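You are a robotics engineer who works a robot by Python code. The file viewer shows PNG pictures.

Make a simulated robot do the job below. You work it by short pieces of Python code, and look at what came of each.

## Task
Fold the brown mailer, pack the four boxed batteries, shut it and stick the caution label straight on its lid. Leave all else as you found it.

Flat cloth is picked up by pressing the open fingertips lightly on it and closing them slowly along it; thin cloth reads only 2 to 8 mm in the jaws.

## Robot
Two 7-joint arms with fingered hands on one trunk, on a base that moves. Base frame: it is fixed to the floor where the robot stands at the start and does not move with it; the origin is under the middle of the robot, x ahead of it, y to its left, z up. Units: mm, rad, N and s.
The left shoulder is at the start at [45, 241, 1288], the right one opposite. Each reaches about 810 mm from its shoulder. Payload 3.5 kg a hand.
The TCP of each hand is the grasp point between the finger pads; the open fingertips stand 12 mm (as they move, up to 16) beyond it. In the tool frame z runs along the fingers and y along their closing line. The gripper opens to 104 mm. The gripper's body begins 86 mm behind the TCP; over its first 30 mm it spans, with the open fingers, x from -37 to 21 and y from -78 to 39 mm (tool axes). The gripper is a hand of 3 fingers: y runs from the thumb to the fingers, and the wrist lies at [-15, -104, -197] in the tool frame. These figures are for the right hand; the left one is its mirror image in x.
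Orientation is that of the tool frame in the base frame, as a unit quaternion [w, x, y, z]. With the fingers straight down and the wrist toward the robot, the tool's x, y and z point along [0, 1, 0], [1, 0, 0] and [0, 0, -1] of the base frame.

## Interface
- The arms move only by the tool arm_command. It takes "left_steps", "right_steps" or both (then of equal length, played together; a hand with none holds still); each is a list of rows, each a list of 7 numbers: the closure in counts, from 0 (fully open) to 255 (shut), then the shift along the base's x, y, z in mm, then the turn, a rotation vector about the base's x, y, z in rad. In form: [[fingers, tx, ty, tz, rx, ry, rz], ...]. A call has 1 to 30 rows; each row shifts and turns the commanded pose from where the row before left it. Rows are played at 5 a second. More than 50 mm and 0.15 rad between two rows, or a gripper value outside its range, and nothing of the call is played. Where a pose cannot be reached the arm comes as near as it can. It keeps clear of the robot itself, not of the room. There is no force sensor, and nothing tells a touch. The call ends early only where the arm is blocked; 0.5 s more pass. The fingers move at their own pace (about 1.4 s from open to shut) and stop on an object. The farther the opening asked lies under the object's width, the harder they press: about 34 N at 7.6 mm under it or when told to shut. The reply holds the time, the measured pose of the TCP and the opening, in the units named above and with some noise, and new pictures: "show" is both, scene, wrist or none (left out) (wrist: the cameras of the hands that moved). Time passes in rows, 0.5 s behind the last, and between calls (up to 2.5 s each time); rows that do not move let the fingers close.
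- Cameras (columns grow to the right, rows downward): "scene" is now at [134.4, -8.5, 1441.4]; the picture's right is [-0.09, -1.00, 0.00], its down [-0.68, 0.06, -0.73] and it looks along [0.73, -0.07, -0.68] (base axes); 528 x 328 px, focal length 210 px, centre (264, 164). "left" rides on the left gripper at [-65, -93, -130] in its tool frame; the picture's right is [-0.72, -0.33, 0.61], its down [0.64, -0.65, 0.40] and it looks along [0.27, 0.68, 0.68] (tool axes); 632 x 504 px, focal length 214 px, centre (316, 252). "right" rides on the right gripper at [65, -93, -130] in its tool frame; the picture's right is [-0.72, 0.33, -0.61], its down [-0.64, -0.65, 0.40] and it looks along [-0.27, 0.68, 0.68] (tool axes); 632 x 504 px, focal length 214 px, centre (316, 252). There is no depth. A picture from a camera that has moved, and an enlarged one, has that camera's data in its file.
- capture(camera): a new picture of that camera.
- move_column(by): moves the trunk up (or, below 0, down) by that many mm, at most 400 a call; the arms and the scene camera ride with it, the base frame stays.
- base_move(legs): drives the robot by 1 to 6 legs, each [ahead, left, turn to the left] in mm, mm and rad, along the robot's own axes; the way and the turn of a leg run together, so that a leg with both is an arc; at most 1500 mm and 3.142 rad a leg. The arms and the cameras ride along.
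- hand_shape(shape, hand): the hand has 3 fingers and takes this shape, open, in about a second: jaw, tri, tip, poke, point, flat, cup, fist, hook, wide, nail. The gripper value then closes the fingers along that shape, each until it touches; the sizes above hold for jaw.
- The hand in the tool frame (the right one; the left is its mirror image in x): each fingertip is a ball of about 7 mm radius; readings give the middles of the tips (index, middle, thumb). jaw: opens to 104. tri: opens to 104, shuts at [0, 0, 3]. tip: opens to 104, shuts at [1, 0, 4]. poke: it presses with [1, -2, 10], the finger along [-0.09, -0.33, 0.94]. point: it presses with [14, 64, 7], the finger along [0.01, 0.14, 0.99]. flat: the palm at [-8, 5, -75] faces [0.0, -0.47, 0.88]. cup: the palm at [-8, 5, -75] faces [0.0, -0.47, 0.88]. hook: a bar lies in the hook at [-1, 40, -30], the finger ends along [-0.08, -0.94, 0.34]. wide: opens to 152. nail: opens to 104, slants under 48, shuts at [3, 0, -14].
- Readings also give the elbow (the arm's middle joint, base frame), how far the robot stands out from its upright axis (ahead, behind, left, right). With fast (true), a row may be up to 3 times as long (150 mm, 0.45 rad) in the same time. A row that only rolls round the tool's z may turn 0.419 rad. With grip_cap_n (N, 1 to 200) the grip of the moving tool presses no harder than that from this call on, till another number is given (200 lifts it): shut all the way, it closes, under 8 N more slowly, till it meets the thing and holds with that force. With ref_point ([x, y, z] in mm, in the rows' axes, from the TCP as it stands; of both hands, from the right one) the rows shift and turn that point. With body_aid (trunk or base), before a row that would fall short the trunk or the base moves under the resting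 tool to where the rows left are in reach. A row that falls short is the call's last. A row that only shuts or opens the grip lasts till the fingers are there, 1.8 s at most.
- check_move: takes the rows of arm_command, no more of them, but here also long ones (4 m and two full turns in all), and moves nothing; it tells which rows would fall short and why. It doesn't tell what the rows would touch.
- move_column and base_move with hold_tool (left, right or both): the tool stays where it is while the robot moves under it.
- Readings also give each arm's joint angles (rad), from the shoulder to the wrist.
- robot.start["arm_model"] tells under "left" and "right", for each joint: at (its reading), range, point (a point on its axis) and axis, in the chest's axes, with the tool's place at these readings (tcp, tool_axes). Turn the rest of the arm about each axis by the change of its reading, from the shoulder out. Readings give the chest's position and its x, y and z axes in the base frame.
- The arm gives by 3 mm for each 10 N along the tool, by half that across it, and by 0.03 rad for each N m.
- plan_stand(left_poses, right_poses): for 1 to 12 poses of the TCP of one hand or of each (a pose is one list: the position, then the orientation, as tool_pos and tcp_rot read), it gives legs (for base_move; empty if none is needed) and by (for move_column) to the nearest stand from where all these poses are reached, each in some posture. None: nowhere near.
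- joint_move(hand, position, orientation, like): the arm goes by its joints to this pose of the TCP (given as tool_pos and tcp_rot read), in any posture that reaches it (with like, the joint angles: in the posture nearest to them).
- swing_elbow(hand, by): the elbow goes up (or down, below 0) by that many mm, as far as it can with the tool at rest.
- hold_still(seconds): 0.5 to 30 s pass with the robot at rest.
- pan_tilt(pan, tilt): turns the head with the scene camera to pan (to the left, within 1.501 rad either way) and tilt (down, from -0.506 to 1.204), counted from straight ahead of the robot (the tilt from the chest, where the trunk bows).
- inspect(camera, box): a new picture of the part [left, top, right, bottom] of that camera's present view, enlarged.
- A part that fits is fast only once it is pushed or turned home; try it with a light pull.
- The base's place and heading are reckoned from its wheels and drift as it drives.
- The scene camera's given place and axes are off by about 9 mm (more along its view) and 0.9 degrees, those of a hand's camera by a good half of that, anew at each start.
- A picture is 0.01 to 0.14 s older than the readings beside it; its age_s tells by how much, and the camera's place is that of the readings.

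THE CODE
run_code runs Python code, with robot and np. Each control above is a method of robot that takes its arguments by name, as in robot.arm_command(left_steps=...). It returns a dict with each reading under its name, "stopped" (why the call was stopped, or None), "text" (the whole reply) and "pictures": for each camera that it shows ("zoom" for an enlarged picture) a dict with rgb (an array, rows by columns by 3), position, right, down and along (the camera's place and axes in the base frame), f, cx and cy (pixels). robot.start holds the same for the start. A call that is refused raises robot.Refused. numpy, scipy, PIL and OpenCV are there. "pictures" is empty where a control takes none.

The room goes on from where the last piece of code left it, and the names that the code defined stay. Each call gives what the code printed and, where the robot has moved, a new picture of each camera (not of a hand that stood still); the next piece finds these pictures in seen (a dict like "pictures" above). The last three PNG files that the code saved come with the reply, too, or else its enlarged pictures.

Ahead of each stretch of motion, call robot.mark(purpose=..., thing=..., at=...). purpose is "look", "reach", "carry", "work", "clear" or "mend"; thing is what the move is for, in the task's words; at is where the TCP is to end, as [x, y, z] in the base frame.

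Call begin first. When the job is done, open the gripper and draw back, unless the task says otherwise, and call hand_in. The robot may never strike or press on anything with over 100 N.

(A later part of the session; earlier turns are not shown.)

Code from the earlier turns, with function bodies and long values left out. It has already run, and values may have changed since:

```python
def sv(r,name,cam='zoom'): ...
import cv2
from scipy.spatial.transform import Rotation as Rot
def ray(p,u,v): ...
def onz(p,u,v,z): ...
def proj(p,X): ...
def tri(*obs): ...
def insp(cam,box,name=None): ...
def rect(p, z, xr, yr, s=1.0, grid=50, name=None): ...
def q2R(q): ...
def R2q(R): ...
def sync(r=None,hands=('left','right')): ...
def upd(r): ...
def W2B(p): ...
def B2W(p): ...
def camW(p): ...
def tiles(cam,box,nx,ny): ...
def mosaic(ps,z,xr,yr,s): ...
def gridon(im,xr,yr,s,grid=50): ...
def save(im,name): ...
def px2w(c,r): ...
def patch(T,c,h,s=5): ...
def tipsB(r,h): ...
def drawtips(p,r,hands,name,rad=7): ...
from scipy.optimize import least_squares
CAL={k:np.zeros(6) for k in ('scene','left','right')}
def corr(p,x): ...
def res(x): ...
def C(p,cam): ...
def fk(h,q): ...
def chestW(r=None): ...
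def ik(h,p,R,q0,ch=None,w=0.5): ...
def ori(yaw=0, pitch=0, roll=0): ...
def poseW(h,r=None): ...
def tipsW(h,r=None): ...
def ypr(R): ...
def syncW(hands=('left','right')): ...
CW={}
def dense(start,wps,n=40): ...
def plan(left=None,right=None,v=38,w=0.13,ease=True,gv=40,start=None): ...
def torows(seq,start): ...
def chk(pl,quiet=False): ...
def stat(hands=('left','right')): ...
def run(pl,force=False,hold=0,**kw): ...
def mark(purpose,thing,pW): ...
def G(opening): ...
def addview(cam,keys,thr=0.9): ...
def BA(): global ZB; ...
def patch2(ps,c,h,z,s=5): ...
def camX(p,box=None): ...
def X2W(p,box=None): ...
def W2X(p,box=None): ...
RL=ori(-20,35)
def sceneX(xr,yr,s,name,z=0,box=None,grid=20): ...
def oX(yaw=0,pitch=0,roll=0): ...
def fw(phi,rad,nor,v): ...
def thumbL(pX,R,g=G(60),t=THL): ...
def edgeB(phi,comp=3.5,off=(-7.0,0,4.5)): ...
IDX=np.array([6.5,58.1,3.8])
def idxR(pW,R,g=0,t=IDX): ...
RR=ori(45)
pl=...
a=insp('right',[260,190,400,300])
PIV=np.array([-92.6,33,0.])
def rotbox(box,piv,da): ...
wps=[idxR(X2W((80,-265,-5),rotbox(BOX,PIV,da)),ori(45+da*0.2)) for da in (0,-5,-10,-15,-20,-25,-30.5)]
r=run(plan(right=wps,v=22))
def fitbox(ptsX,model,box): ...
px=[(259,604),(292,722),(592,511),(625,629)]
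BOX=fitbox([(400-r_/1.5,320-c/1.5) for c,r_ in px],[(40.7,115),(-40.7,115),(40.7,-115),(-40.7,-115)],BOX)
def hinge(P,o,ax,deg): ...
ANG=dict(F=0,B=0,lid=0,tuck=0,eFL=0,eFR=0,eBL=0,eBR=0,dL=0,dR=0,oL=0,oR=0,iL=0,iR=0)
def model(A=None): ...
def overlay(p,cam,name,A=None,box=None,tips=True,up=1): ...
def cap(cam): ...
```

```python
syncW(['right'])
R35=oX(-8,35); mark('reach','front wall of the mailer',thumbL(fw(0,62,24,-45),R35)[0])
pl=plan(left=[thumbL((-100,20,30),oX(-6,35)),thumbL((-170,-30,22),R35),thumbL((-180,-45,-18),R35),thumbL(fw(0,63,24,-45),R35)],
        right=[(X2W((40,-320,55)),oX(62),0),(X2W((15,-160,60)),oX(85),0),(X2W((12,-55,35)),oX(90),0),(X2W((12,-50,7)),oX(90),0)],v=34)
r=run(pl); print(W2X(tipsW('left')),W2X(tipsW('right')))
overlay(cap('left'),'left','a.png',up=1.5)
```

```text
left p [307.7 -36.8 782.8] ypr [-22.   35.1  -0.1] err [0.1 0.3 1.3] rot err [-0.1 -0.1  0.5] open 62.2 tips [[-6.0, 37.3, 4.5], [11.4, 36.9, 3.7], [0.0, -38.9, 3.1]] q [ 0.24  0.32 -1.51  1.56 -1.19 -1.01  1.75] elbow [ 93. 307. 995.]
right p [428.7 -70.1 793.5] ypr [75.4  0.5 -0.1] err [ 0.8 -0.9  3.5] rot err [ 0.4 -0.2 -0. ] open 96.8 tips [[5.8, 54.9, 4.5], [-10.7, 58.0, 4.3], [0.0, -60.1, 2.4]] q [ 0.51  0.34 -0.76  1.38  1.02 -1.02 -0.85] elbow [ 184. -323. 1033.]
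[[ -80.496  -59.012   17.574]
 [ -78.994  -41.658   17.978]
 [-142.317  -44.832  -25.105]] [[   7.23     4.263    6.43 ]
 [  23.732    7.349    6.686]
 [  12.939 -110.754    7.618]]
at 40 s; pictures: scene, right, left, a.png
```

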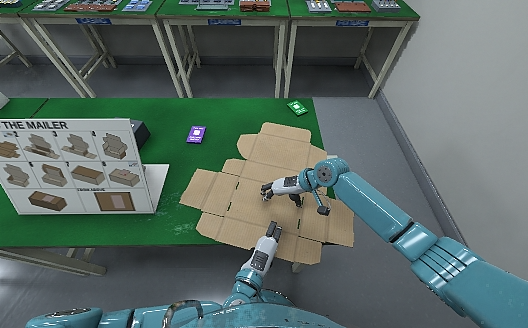

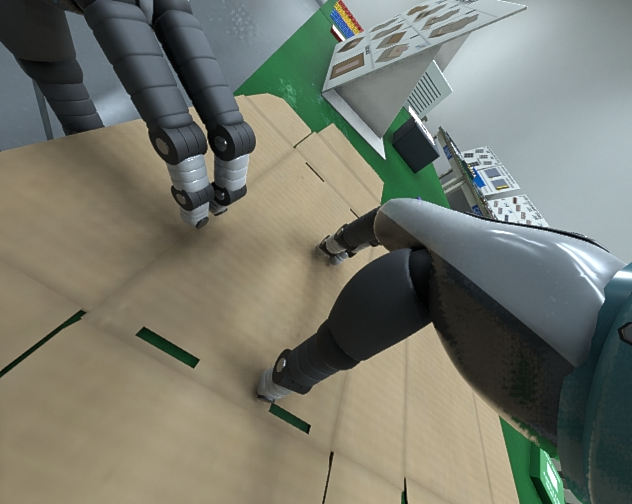

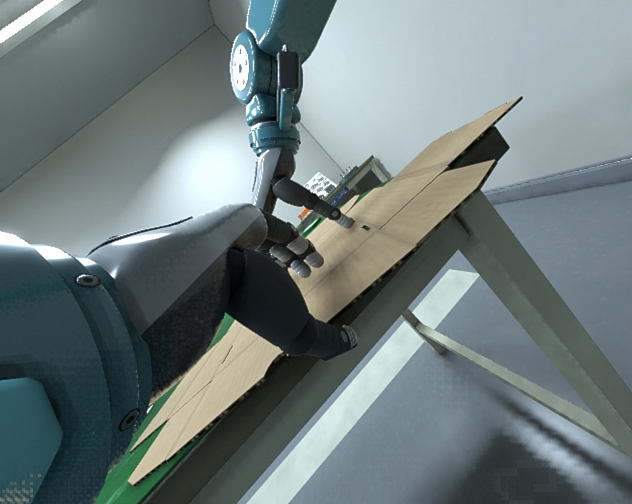

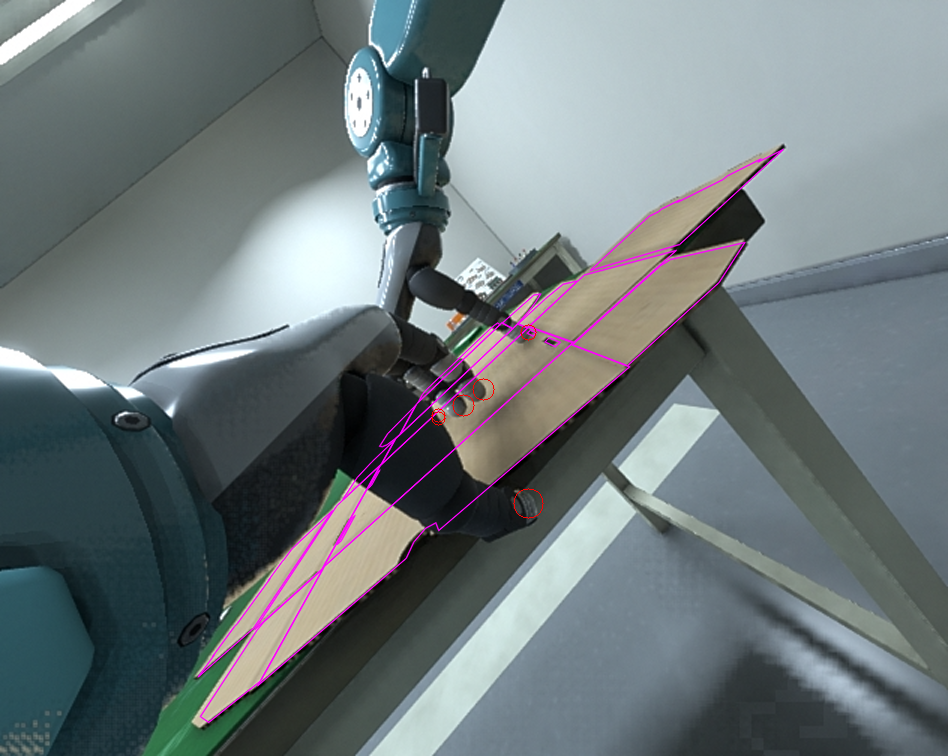

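```python
def fwp(phi,rad,nor,v,pitch,yaw=0): return thumbL(fw(phi,rad,nor,v),oX(yaw,pitch))
wps=[fwp(12,62,16,-44,35,-8),fwp(30,60,9.5,-38,32,-6),fwp(45,57,8.5,-10,25,-4),fwp(65,55,8.5,35,12,-2)]
mark('work','front wall of the mailer: fold up',wps[-1][0])
r=run(plan(left=wps,v=18))
ANG['F']=65
overlay(insp('scene',[170,115,370,270]),'scene','a.png',up=2)
overlay(cap('right'),'right','b.png',up=1.5)
```

```text
left p [362.5  32.1 840. ] ypr [-16.3  12.2  -0.1] err [-3.9 -1.1  1.2] rot err [-0.2 -0.1  0.2] open 60.1 tips [[-6.0, 37.3, 4.5], [11.4, 36.9, 3.7], [-0.7, -37.3, 2.9]] q [ 0.44  0.48 -1.31  1.97 -0.3  -1.19  1.19] elbow [ 149.  351. 1030.]
at 46 s; pictures: scene, right, left, a.png, b.png
```

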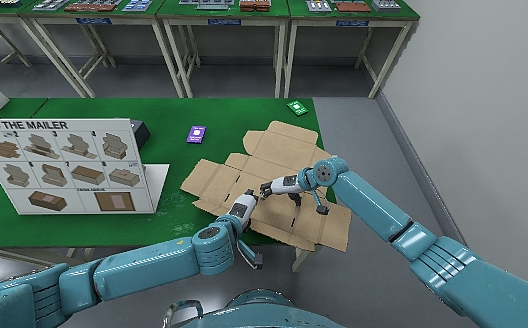

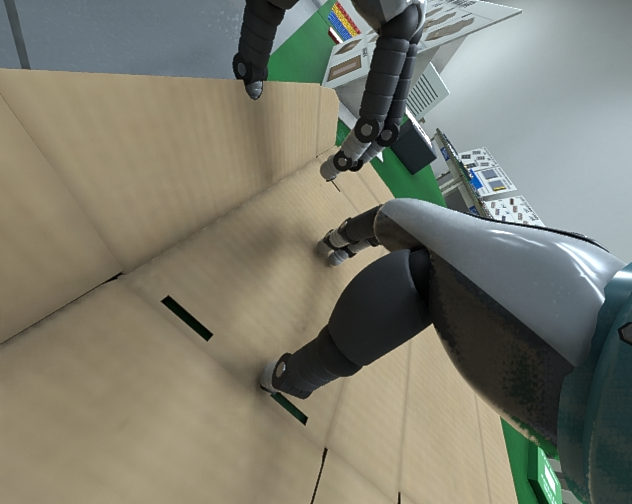

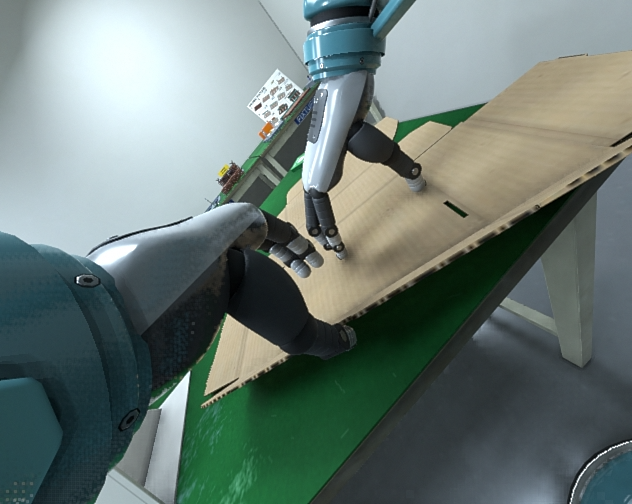

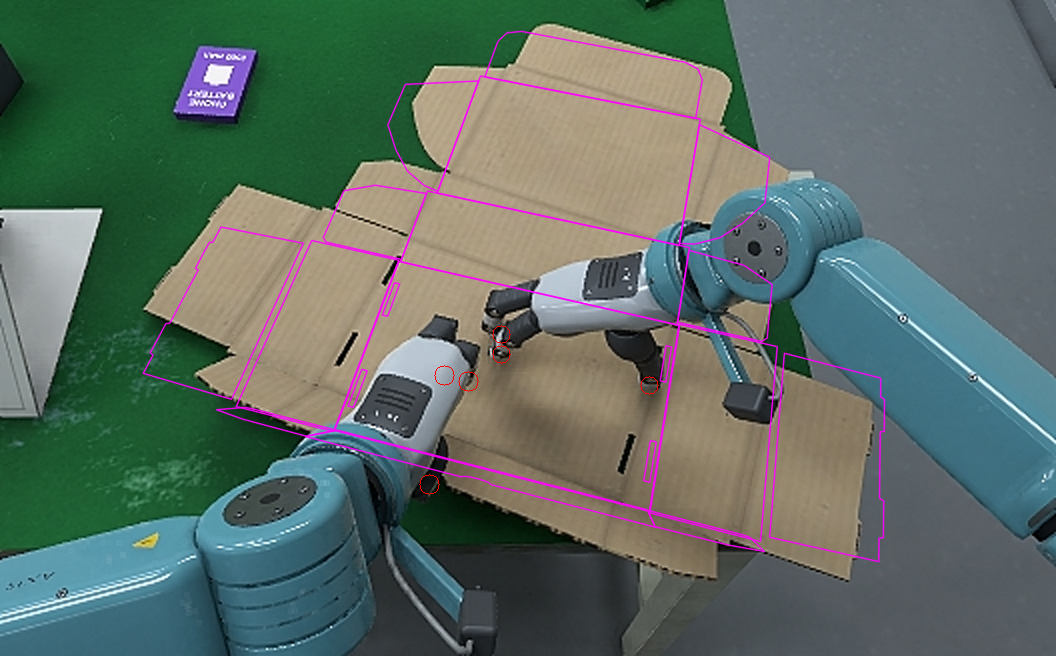

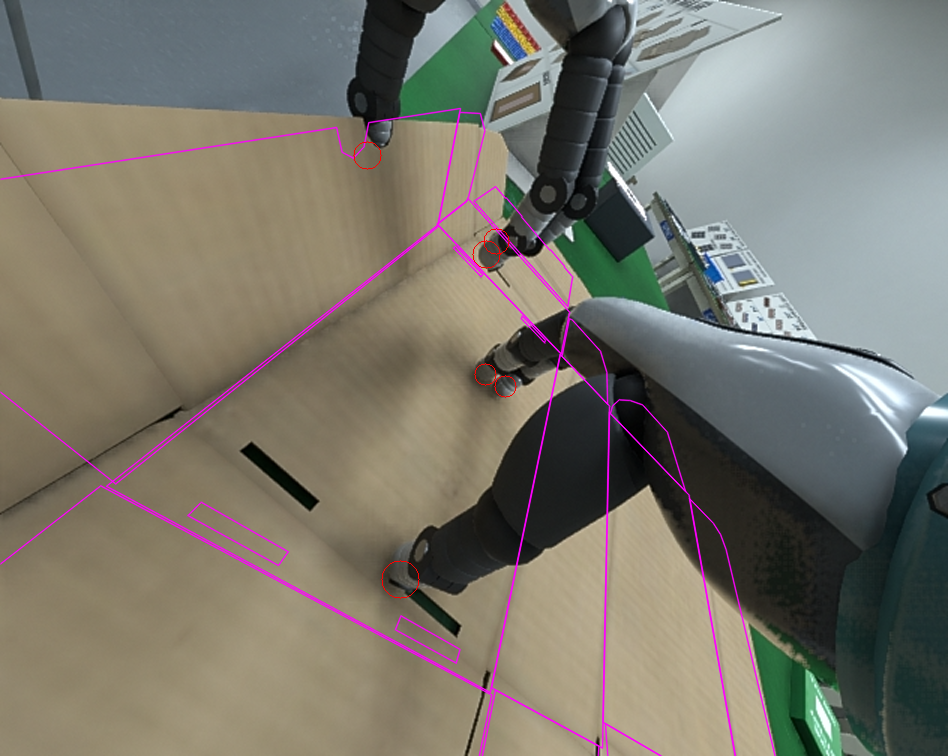

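```python
stat()
print(W2X(tipsW('left')),W2X(tipsW('right')))
zs_=insp('scene',[170,115,370,270]); save(cv2.resize(np.asarray(zs_['rgb']),None,fx=2,fy=2,interpolation=cv2.INTER_CUBIC),'a.png')
pr_=cap('right'); pl_=cap('left')
insp('right',[200,50,360,180],'b.png'); insp('left',[280,230,440,380],'c.png');
```

```text
left p [362.5  32.1 840. ] ypr [-16.3  12.2  -0.1] err [-3.9 -1.1  1.2] rot err [-0.2 -0.1  0.2] open 60.1 tips [[-6.0, 37.3, 4.5], [11.4, 36.9, 3.7], [-0.7, -37.3, 2.9]] q [ 0.44  0.48 -1.31  1.97 -0.3  -1.19  1.19] elbow [ 149.  351. 1030.]
right p [431.7 -65.8 796.1] ypr [75.   1.2 -0.4] err [3.7 3.4 6.1] rot err [ 1.  -0.7 -0.5] open 96.0 tips [[5.2, 58.0, 2.5], [-11.3, 62.9, 3.1], [-0.1, -58.3, 3.1]] q [ 0.51  0.34 -0.76  1.38  1.01 -1.02 -0.85] elbow [ 184. -323. 1033.]
[[ -39.556   24.498   60.486]
 [ -39.581   41.908   61.146]
 [-112.617   32.015   46.295]] [[  10.063   12.26    11.729]
 [  26.609   17.025   11.354]
 [  14.357 -104.047    8.827]]
at 51 s; pictures: a.png, b.png, c.png
```

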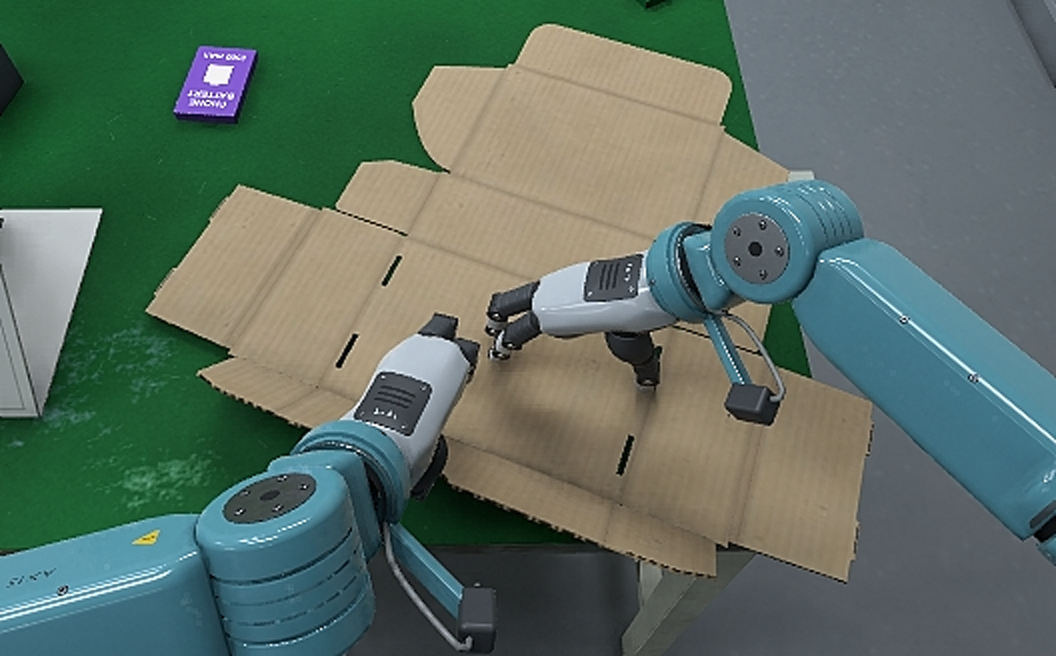

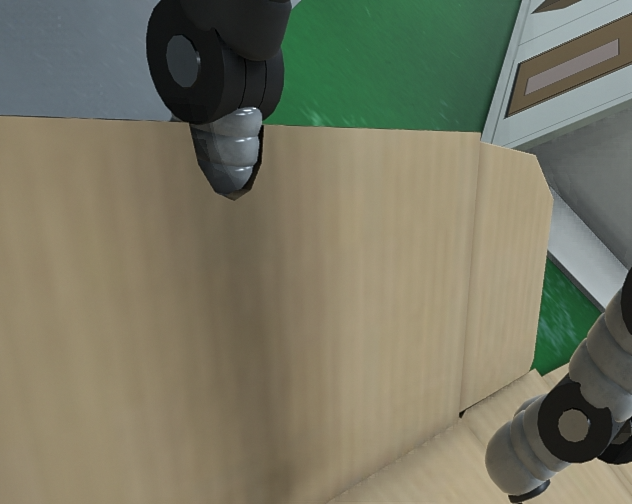

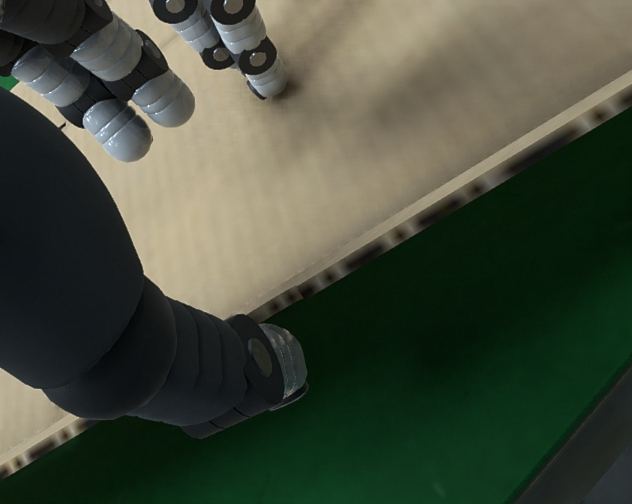

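```python
def Rbox(box): return Rot.from_euler('z',box['a'],degrees=True)*Rot.from_rotvec(np.radians([box.get('rx',0),box.get('ry',0),0]))
def X2W(p,box=None):
    box=box or BOX; return Rbox(box).apply(np.asarray(p,float))+box['c']
def W2X(p,box=None):
    box=box or BOX; return Rbox(box).inv().apply(np.asarray(p,float)-box['c'])
def camX(p,box=None):
    box=box or BOX; Rb=Rbox(box).inv()
    q=dict(p); q['position']=Rb.apply(p['position']-box['c'])
    for k in ('right','down','along'): q[k]=Rb.apply(p[k])
    return q
def pan3(name,pt,A=None):
    A={**ANG,**(A or {})}; p=np.array([pt[0],pt[1],pt[2] if len(pt)>2 else 0.],float)
    s=1 if name.endswith('L') else -1
    hs=lambda p,b,d:hinge(p,np.array([0,s*b,-1]),(s,0,0),d)
    hF=lambda p:hinge(p,np.array([-77.5,0,-1]),(0,1,0),A['F'])
    hB=lambda p:hinge(p,np.array([77.5,0,-1]),(0,-1,0),A['B'])
    hL=lambda p:hB(hinge(p,np.array([155,0,-1]),(0,-1,0),A['lid']))
    if name=='base': return p
    if name=='F': return hF(p)
    if name=='B': return hB(p)
    if name=='lid': return hL(p)
    if name=='tuck': return hL(hinge(p,np.array([304,0,-1]),(0,-1,0),A['tuck']))
    if name[:2]=='eF': return hF(hs(p,118.5,A[name]))
    if name[:2]=='eB': return hB(hs(p,118.5,A[name]))
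    if name[0]=='d': return hL(hs(p,109.5,A[name]))
    if name[0]=='o': return hs(p,120.5,A[name])
    if name[0]=='i': return hs(hs(hs(p,205.5,A[name]/2),199.5,A[name]/2),120.5,A['o'+name[1]])
def fit(obs,free,angs,apply=True):
    # obs: (camW-corrected picture, u, v, panel, flat point)
    def unpack(x):
        b={'c':BOX['c'].copy(),'a':BOX['a'],'rx':BOX.get('rx',0),'ry':BOX.get('ry',0)}
        for k,val in zip(free,x):
            if k in 'xyz': b['c']['xyz'.index(k)]=val
            else: b[k]=val
        return b,dict(zip(angs,x[len(free):]))
    def f(x):
        b,A=unpack(x); o=[]
        for p,u,v,n,pt in obs:
            X=X2W(pan3(n,pt,A),b); o+=list((proj(p,X)-[u,v])*((X-p['position'])@p['along'])/p['f'])
        return np.array(o)
    x0=[BOX['c']['xyz'.index(k)] if k in 'xyz' else BOX.get(k,0) for k in free]+[ANG[k] for k in angs]
    s=least_squares(f,np.array(x0,float),loss='soft_l1',f_scale=2); b,A=unpack(s.x)
    print('res',np.linalg.norm(s.fun.reshape(-1,2),axis=1).round(1)); print(b,{k:round(v,1) for k,v in A.items()})
    if apply: BOX.update(b); ANG.update(A)
    return b,A
Zs=C(zs_,'scene'); Pr=C(pr_,'right')
o=[(Zs,(u+.5)/2-.5,(v+.5)/2-.5,n,p) for u,v,n,p in [(392,271,'base',(40.7,115)),(346,351,'base',(-40.7,115)),(625,455,'base',(-40.7,-115)),(240,185,'iL',(71.5,281)),(146,312,'iL',(-71.5,281)),(872,401,'iR',(71.5,-281)),(848,581,'iR',(-71.5,-281)),(514,64,'lid',(304,109.5)),(724,125,'lid',(304,-109.5))]]
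o+=[(Pr,187,318,'base',(-40.7,-115)),(Pr,321,84,'F',(-154,118.5)),(Pr,316,157,'base',(-78,119)),(Pr,121,273,'base',(-78,-119)),(Pr,326,450,'base',(78,-120))]
fit(o,['x','y','z','a','rx','ry'],['F','B','oL','oR'])
overlay(zs_,'scene','a.png',up=2); overlay(pr_,'right','b.png',up=1.5)
print(W2X(tipsW('left')),W2X(tipsW('right')))
```

```text
res [0.6 1.7 1.5 0.2 0.4 1.7 0.9 3.5 1.2 1.6 0.3 0.7 1.6 1.4]
{'c': array([442.656,  -9.302, 786.238]), 'a': np.float64(-21.456244263276226), 'rx': np.float64(0.08374339109850627), 'ry': np.float64(2.2982250183584174)} {'F': np.float64(48.3), 'B': np.float64(2.8), 'oL': np.float64(0.7), 'oR': np.float64(0.9)}
[[ -54.211    6.686   55.108]
 [ -56.366   23.967   55.657]
 [-127.017    5.288   37.987]] [[  -1.562    0.47     8.435]
 [  14.289    7.201    8.685]
 [  16.867 -114.467    6.438]]
at 51 s; pictures: a.png, b.png
```

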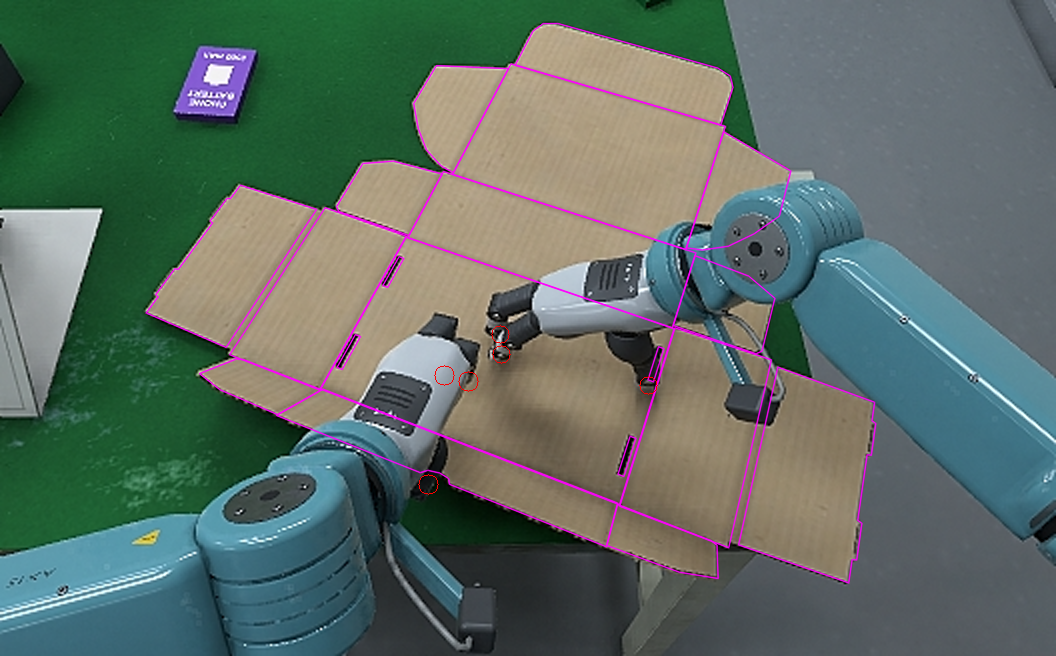

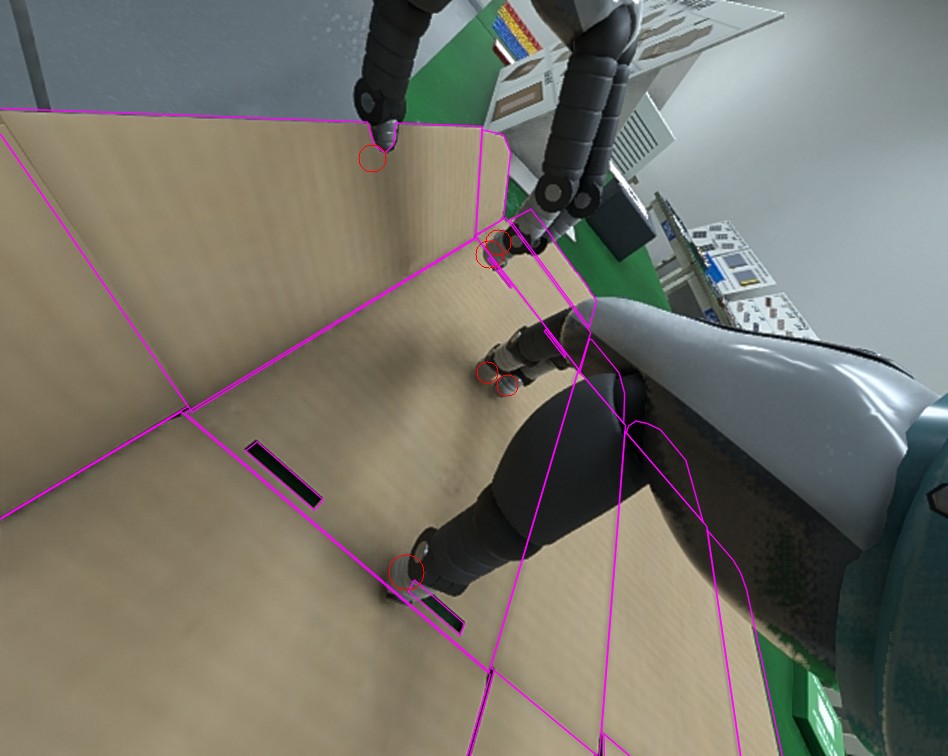

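```python
BOXt=dict(BOX); BOX={'c':np.array([442.7,-9.3,783.]),'a':-21.45}
pR,RRm=poseW('right')
def TCPx(p,R,g): return (X2W(p),R,g)
mark('mend','front wall of the mailer: free the thumb from the notch',X2W((-172,-35,50)))
pl=plan(left=[thumbL((-150,3,36),oX(4,28)),thumbL((-185,-10,34),oX(0,44)),TCPx((-176,-30,56),oX(0,42),G(25)),TCPx((-172,-35,40),oX(0,42),255)],
        right=[(np.array([pR[0]-0.5,pR[1]-0.5,787.5]),CW['right'][1],0)],v=22)
r=run(pl); print(W2X(tipsW('left')),W2X(tipsW('right')))
ANG.update(F=30,B=0,oL=0,oR=0)
zs_=insp('scene',[170,115,370,270]); pr_=cap('right'); pl_=cap('left')
overlay(zs_,'scene','a.png',up=2); overlay(pr_,'right','b.png',up=1.5)
```

```text
left p [269.5  19.4 825. ] ypr [-21.2  42.2  -0.1] err [-0.3 -1.6  2. ] rot err [-0.1 -0.2  0.2] open 12.9 tips [[-6.1, 12.0, 3.3], [11.5, 11.3, 4.3], [0.0, -15.9, 3.0]] q [ 0.1   0.52 -1.48  1.78 -1.45 -1.06  1.82] elbow [  51.  368. 1013.]
right p [432.1 -65.6 793.3] ypr [75.3  1.4 -0.3] err [1.  0.7 5.8] rot err [ 1.3 -0.7 -0.2] open 93.9 tips [[5.2, 58.0, 2.5], [-11.2, 57.2, 3.8], [0.5, -60.1, 1.9]] q [ 0.51  0.33 -0.76  1.36  1.02 -1.01 -0.87] elbow [ 186. -321. 1032.]
[[-160.53   -42.645   47.627]
 [-160.451  -25.046   46.395]
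 [-181.419  -36.656   29.094]] [[  -1.259    0.73     9.169]
 [  15.124    1.903    7.942]
 [  17.357 -115.969    6.95 ]]
at 55 s; pictures: scene, right, left, a.png, b.png
```

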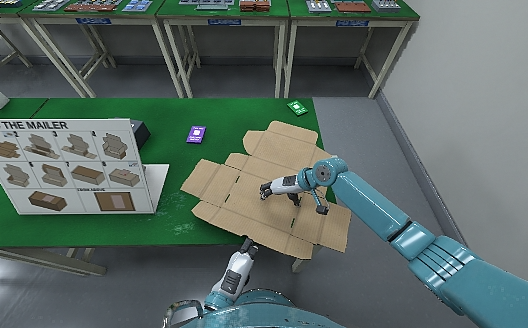

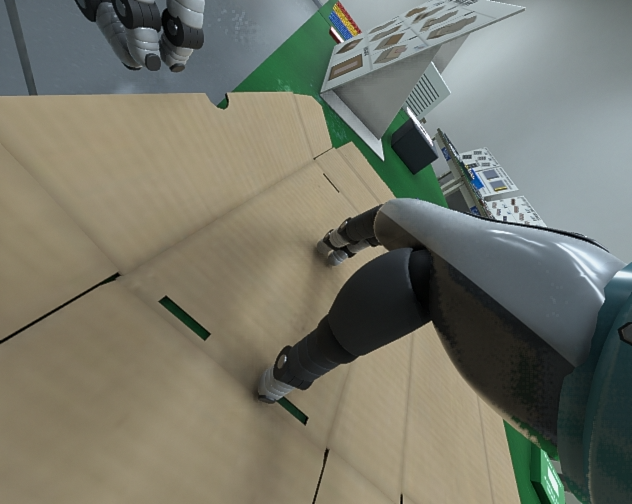

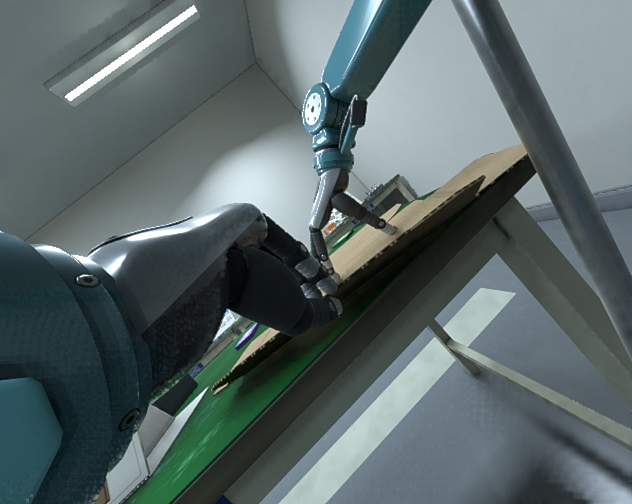

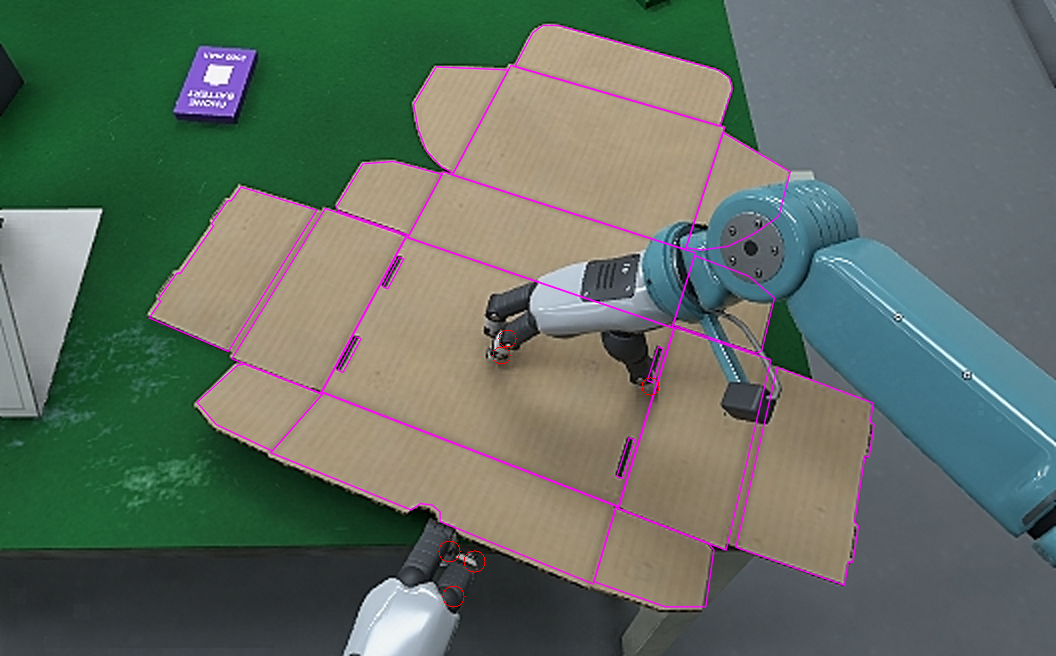

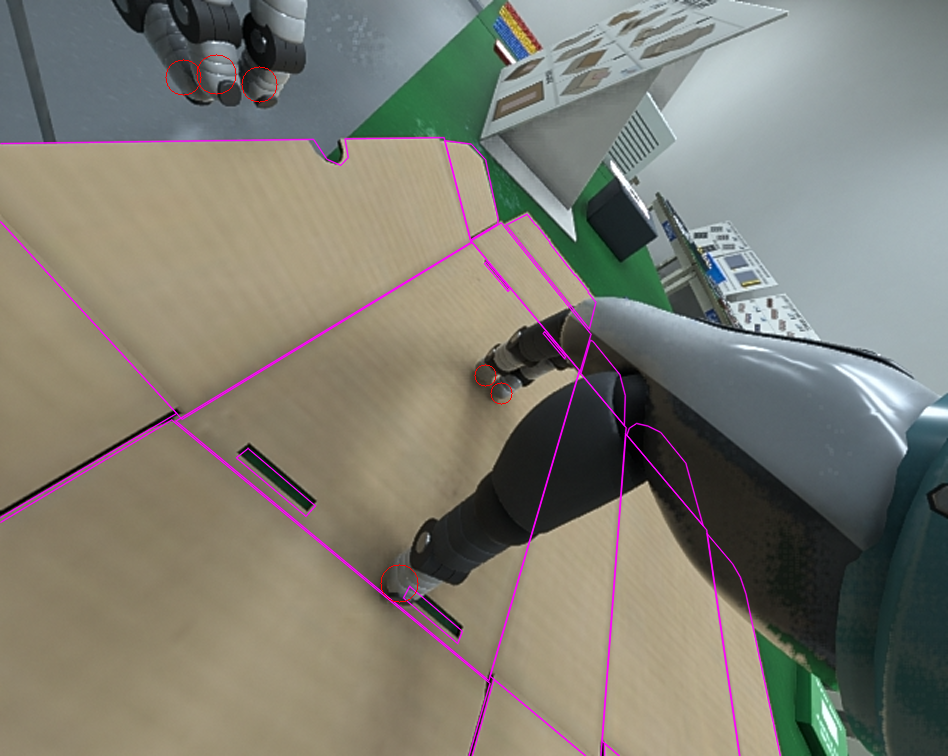

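```python
V=60
wps=[thumbL((-185,10,26),oX(0,38),G(50)),thumbL((-160,V,20),oX(0,35)),fwp(30,62,10,V,33),fwp(45,60,8.5,V,28),fwp(60,58,8.5,V,20),fwp(75,56,8.5,V,12),fwp(90,54,8.5,V,5),fwp(103,52.5,8.5,V,0),fwp(116,51,8.5,V,0)]
mark('work','front wall of the mailer: fold up',wps[-1][0])
r=run(plan(left=wps,v=18)); stat(['right'])
ANG.update(F=115)
zs_=insp('scene',[170,115,370,270]); pr_=cap('right'); pl_=cap('left')
overlay(zs_,'scene','a.png',up=2); overlay(pr_,'right','b.png',up=1.5)
```

```text
left p [439.   55.2 837.4] ypr [-21.2   0.   -0.3] err [-1.2 -0.9  2.8] rot err [-0.3  0.1  0.3] open 59.8 tips [[-6.3, 37.0, 4.3], [10.7, 36.2, 4.3], [0.7, -36.4, 2.7]] q [ 0.81  0.49 -1.38  1.74  0.28 -1.06  1.02] elbow [ 232.  356. 1083.]
right p [431.6 -64.6 792.6] ypr [75.4  1.  -0.2] err [0.5 1.7 5.1] rot err [ 0.9 -0.5 -0. ] open 94.9 tips [[5.2, 58.0, 2.5], [-11.4, 60.3, 3.3], [0.5, -60.1, 1.9]] q [ 0.51  0.33 -0.76  1.36  1.02 -1.01 -0.86] elbow [ 188. -318. 1031.]
at 61 s; pictures: scene, left, a.png, b.png
```

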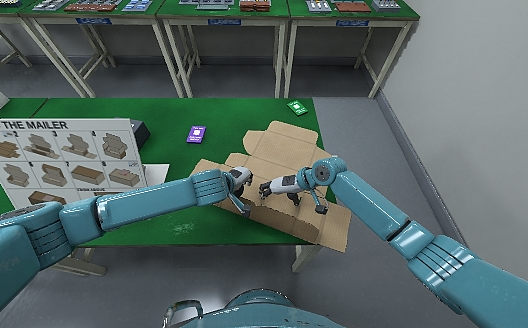

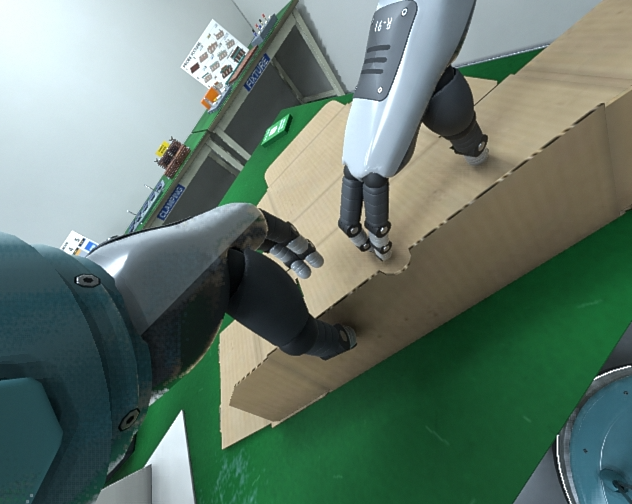

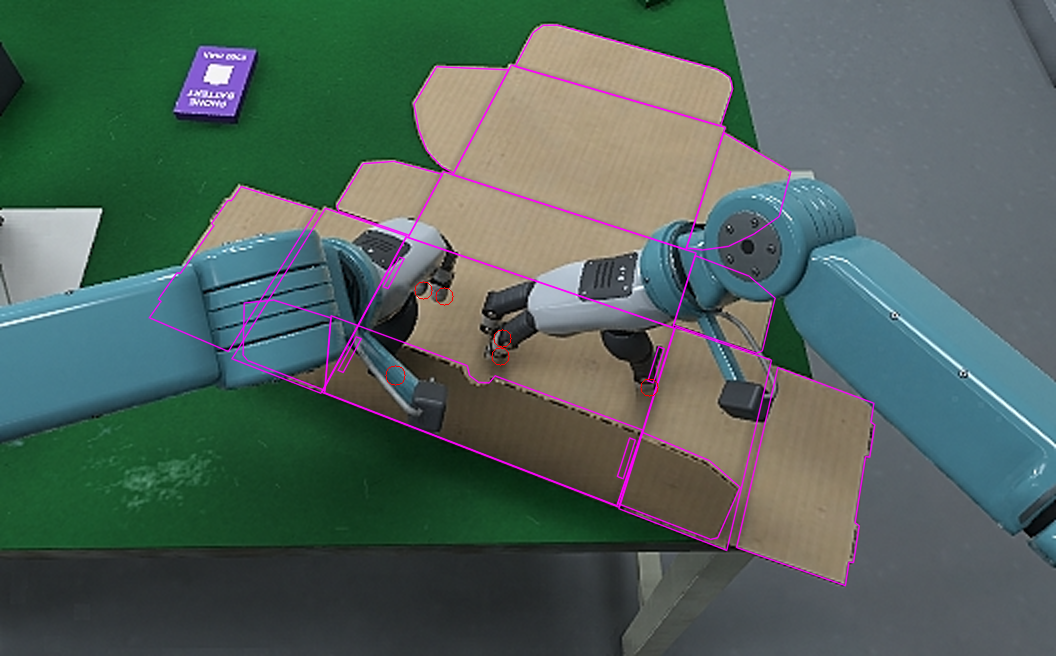

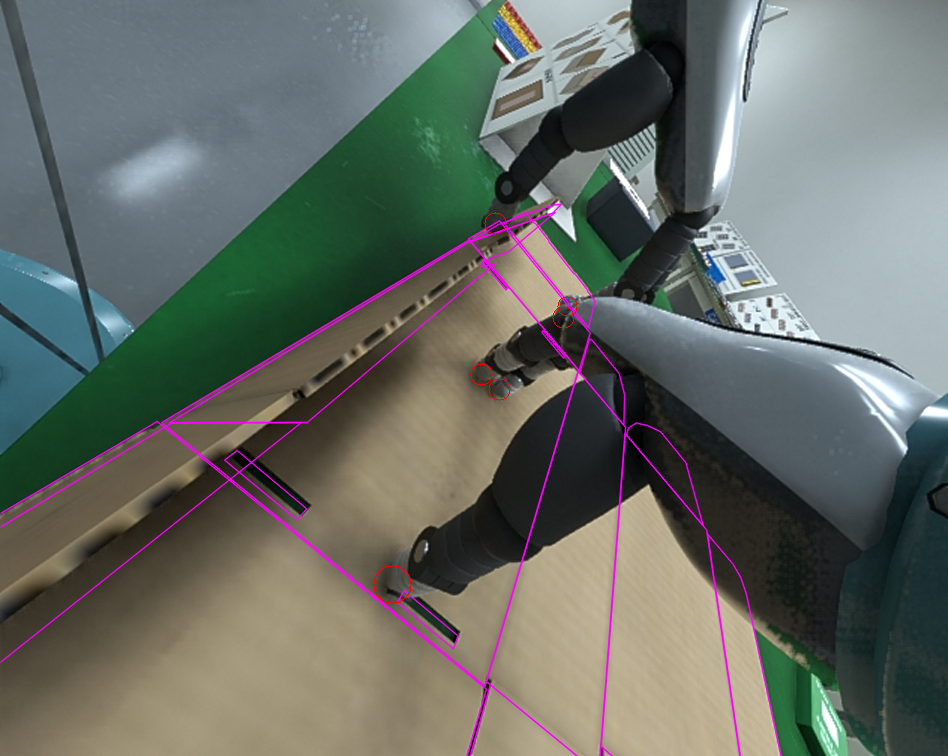

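```python
mark('clear','front wall of the mailer',X2W((-48,60,48)))
r=run(plan(left=[TCPx((-48,60,48),oX(0,0),0)],v=12,gv=20)); print(W2X(tipsW('left')))
ANG.update(F=90)
zs_=insp('scene',[200,150,360,270]); pr_=cap('right'); pl_=cap('left')
overlay(zs_,'scene','a.png',up=2); overlay(pr_,'right','b.png',up=1.5); overlay(pl_,'left','c.png',up=1.5)
```

```text
left p [421.5  65.2 832.9] ypr [-21.3  -0.    0.2] err [1.5 1.1 1.9] rot err [ 0.2 -0.   0.2] open 95.3 tips [[-5.8, 57.2, 4.4], [11.4, 58.8, 4.6], [-0.9, -63.4, 0.1]] q [ 0.77  0.54 -1.39  1.81  0.23 -1.08  1.04] elbow [ 223.  372. 1081.]
[[  10.255   55.981   45.472]
 [  11.801   73.186   45.32 ]
 [-110.359   60.492   49.811]]
at 65 s; pictures: scene, right, left, a.png, b.png, c.png
```

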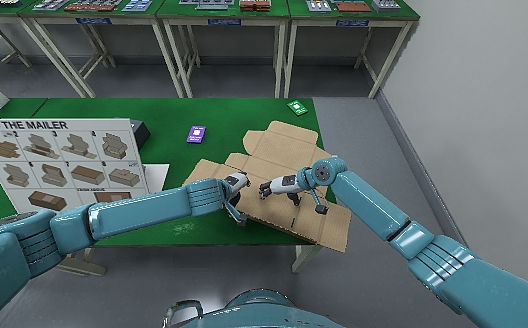

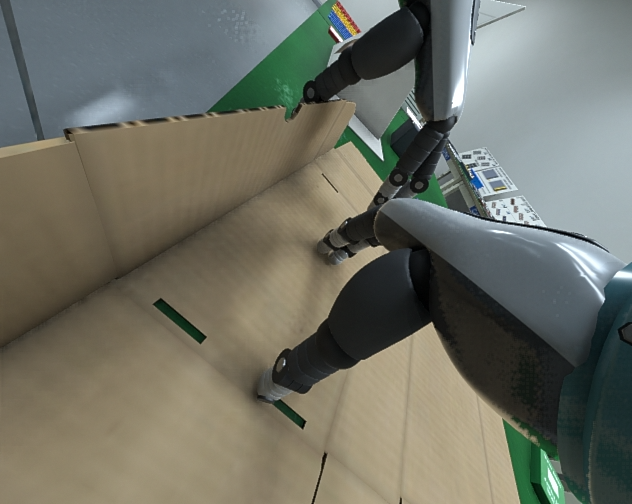

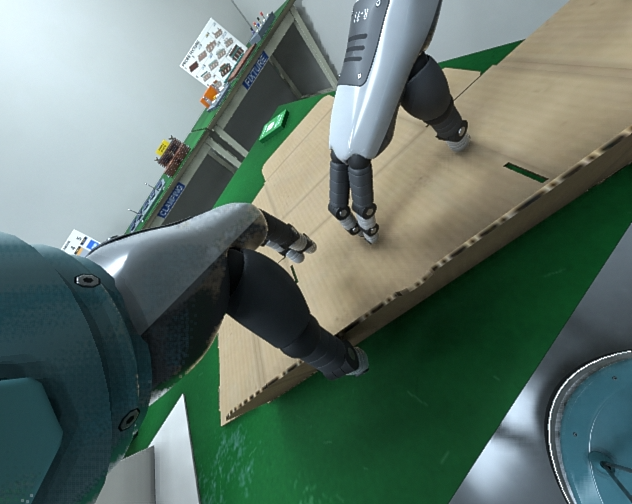

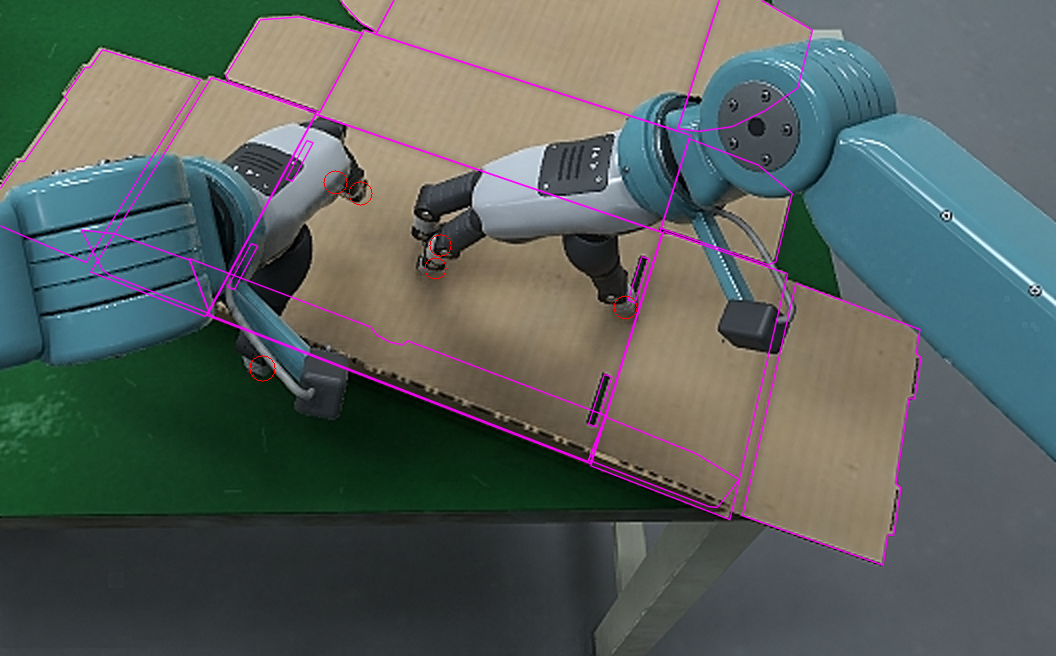

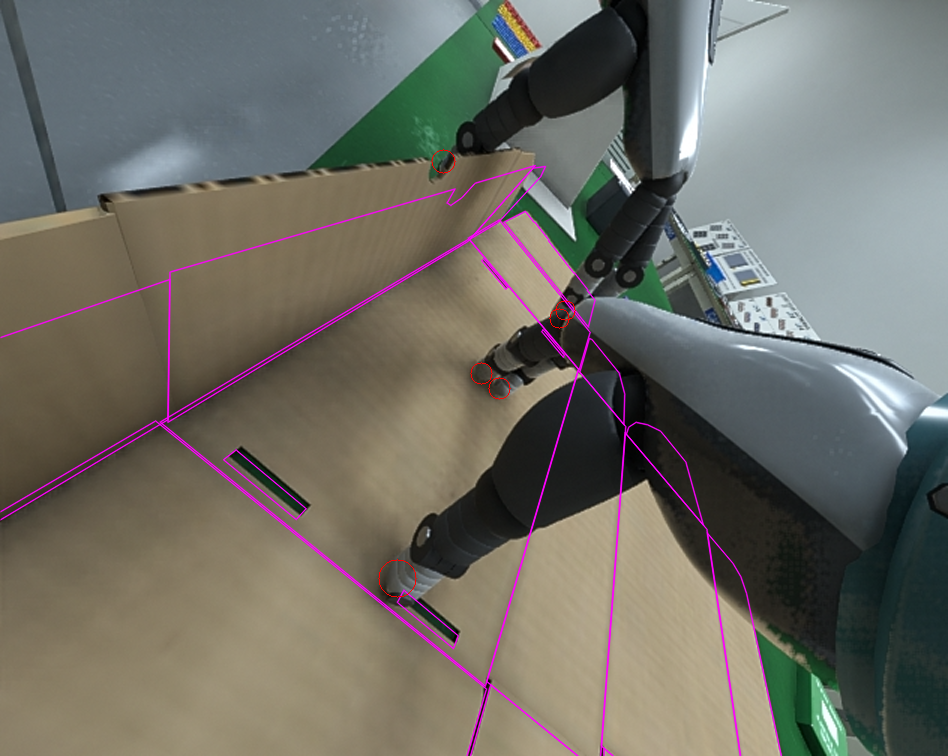

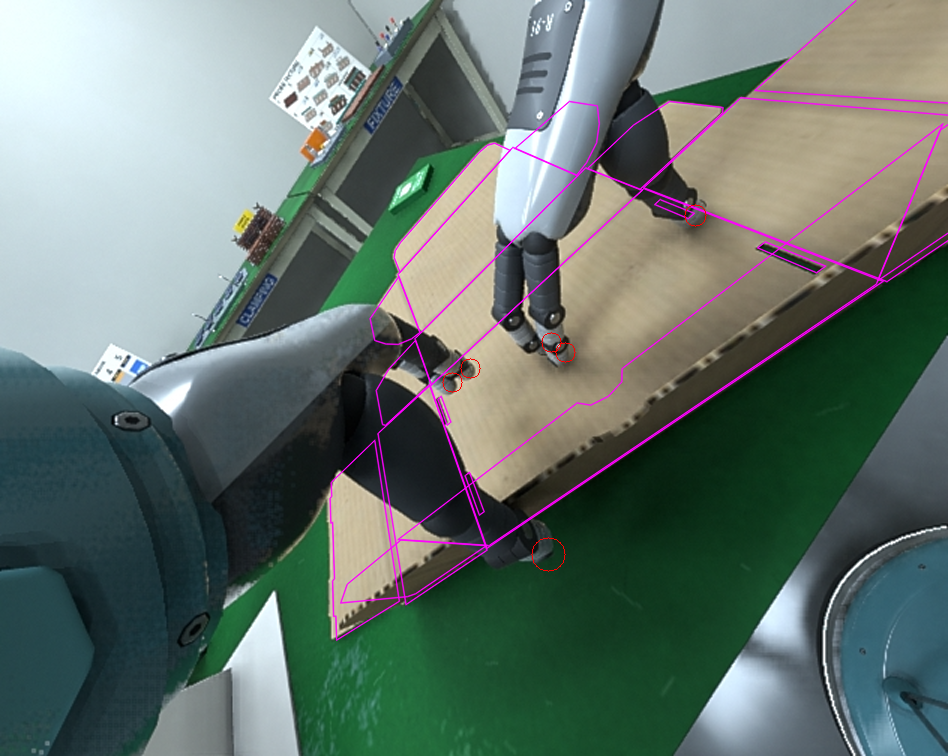

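```python
Zs=C(zs_,'scene'); Pr=C(pr_,'right'); Pl=C(pl_,'left')
fit([(Pr,75,131,'F',(-154,-118.5)),(Pr,283,106,'F',(-154,-10.5)),(Pl,401,293,'F',(-143,0))],[],['F'])
insp('right',[270,60,360,135],'a.png'); insp('left',[290,290,380,390],'b.png'); insp('scene',[215,200,275,240],'c.png'); stat()
```

```text
res [ 4.   0.8 13. ]
{'c': array([442.7,  -9.3, 783. ]), 'a': -21.45, 'rx': 0, 'ry': 0} {'F': np.float64(78.4)}
left p [421.5  65.2 832.9] ypr [-21.3  -0.    0.2] err [1.5 1.1 1.9] rot err [ 0.2 -0.   0.2] open 95.3 tips [[-5.8, 57.2, 4.4], [11.4, 58.8, 4.6], [-0.9, -63.4, 0.1]] q [ 0.77  0.54 -1.39  1.81  0.23 -1.08  1.04] elbow [ 223.  372. 1081.]
right p [432.8 -63.5 791.5] ypr [75.4  1.  -0.2] err [1.6 2.8 4. ] rot err [ 0.9 -0.5 -0. ] open 96.6 tips [[5.2, 58.0, 2.5], [-10.7, 59.0, 2.4], [0.4, -58.7, 1.2]] q [ 0.52  0.33 -0.76  1.36  1.02 -1.01 -0.86] elbow [ 185. -317. 1035.]
at 69 s; pictures: a.png, b.png, c.png
```

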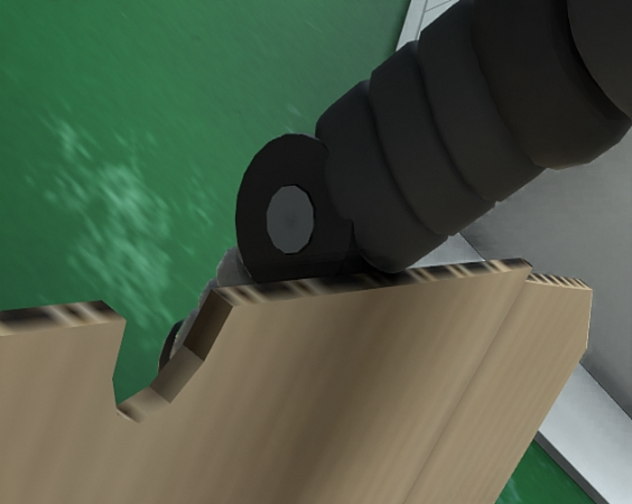

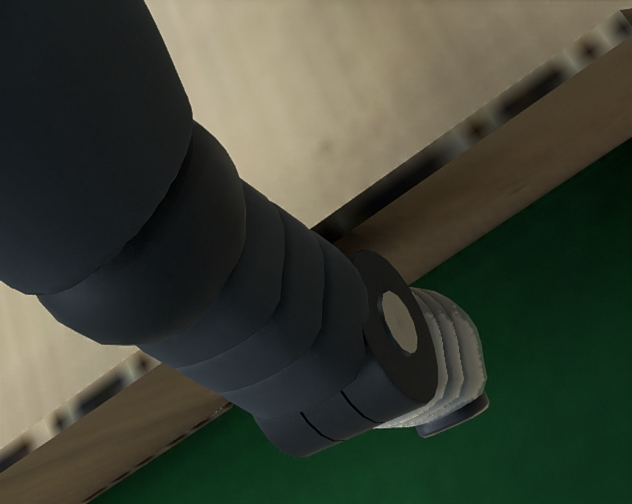

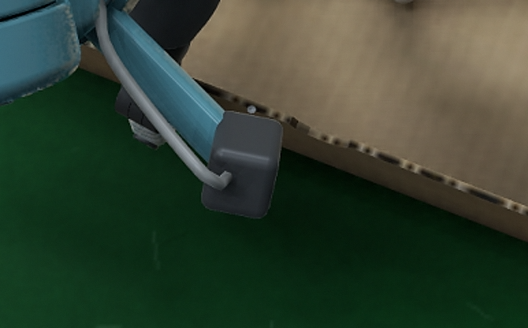

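```python
THO=np.array([-0.5,-60.5,2.0])
def fwo(phi,rad,v=60): return thumbL(fw(phi,rad,8.5,v),oX(0,0),0,THO)
wps=[fwo(85,56),fwo(100,54),fwo(115,52),fwo(131,50)]
mark('work','front wall of the mailer: overbend it',wps[-1][0])
r=run(plan(left=wps,v=18),hold=1)
zs_=insp('scene',[200,150,360,270]); ANG['F']=129; overlay(zs_,'scene','a.png',up=2)
mark('clear','front wall of the mailer',X2W((-46,60,48)))
r=run(plan(left=[TCPx((-46,60,48),oX(0,0),0)],v=20)); print(W2X(tipsW('left')))
ANG.update(F=88)
zs_=insp('scene',[200,150,360,270]); pr_=cap('right'); pl_=cap('left')
overlay(zs_,'scene','b.png',up=2); overlay(pl_,'left','c.png',up=1.5)
```

```text
left p [473.5  44.2 830.6] ypr [-21.3  -0.2   0.1] err [-0.1  0.7  3.3] rot err [0.2 0.1 0.1] open 93.9 tips [[-5.8, 57.2, 4.4], [11.4, 58.8, 4.6], [0.1, -58.8, 1.2]] q [ 0.85  0.41 -1.38  1.57  0.34 -1.    0.96] elbow [ 250.  333. 1088.]
left p [421.7  63.6 831.9] ypr [-21.3   0.1   0.2] err [-0.2  0.3  0.9] rot err [ 0.1 -0.2  0.2] open 91.4 tips [[-5.8, 57.2, 4.4], [11.4, 58.8, 4.6], [-0.8, -53.9, 2.4]] q [ 0.76  0.53 -1.38  1.8   0.23 -1.08  1.03] elbow [ 221.  367. 1077.]
[[  10.986   54.573   44.632]
 [  12.533   71.779   44.488]
 [-100.134   59.221   46.357]]
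at 77 s; pictures: scene, a.png, b.png, c.png
```

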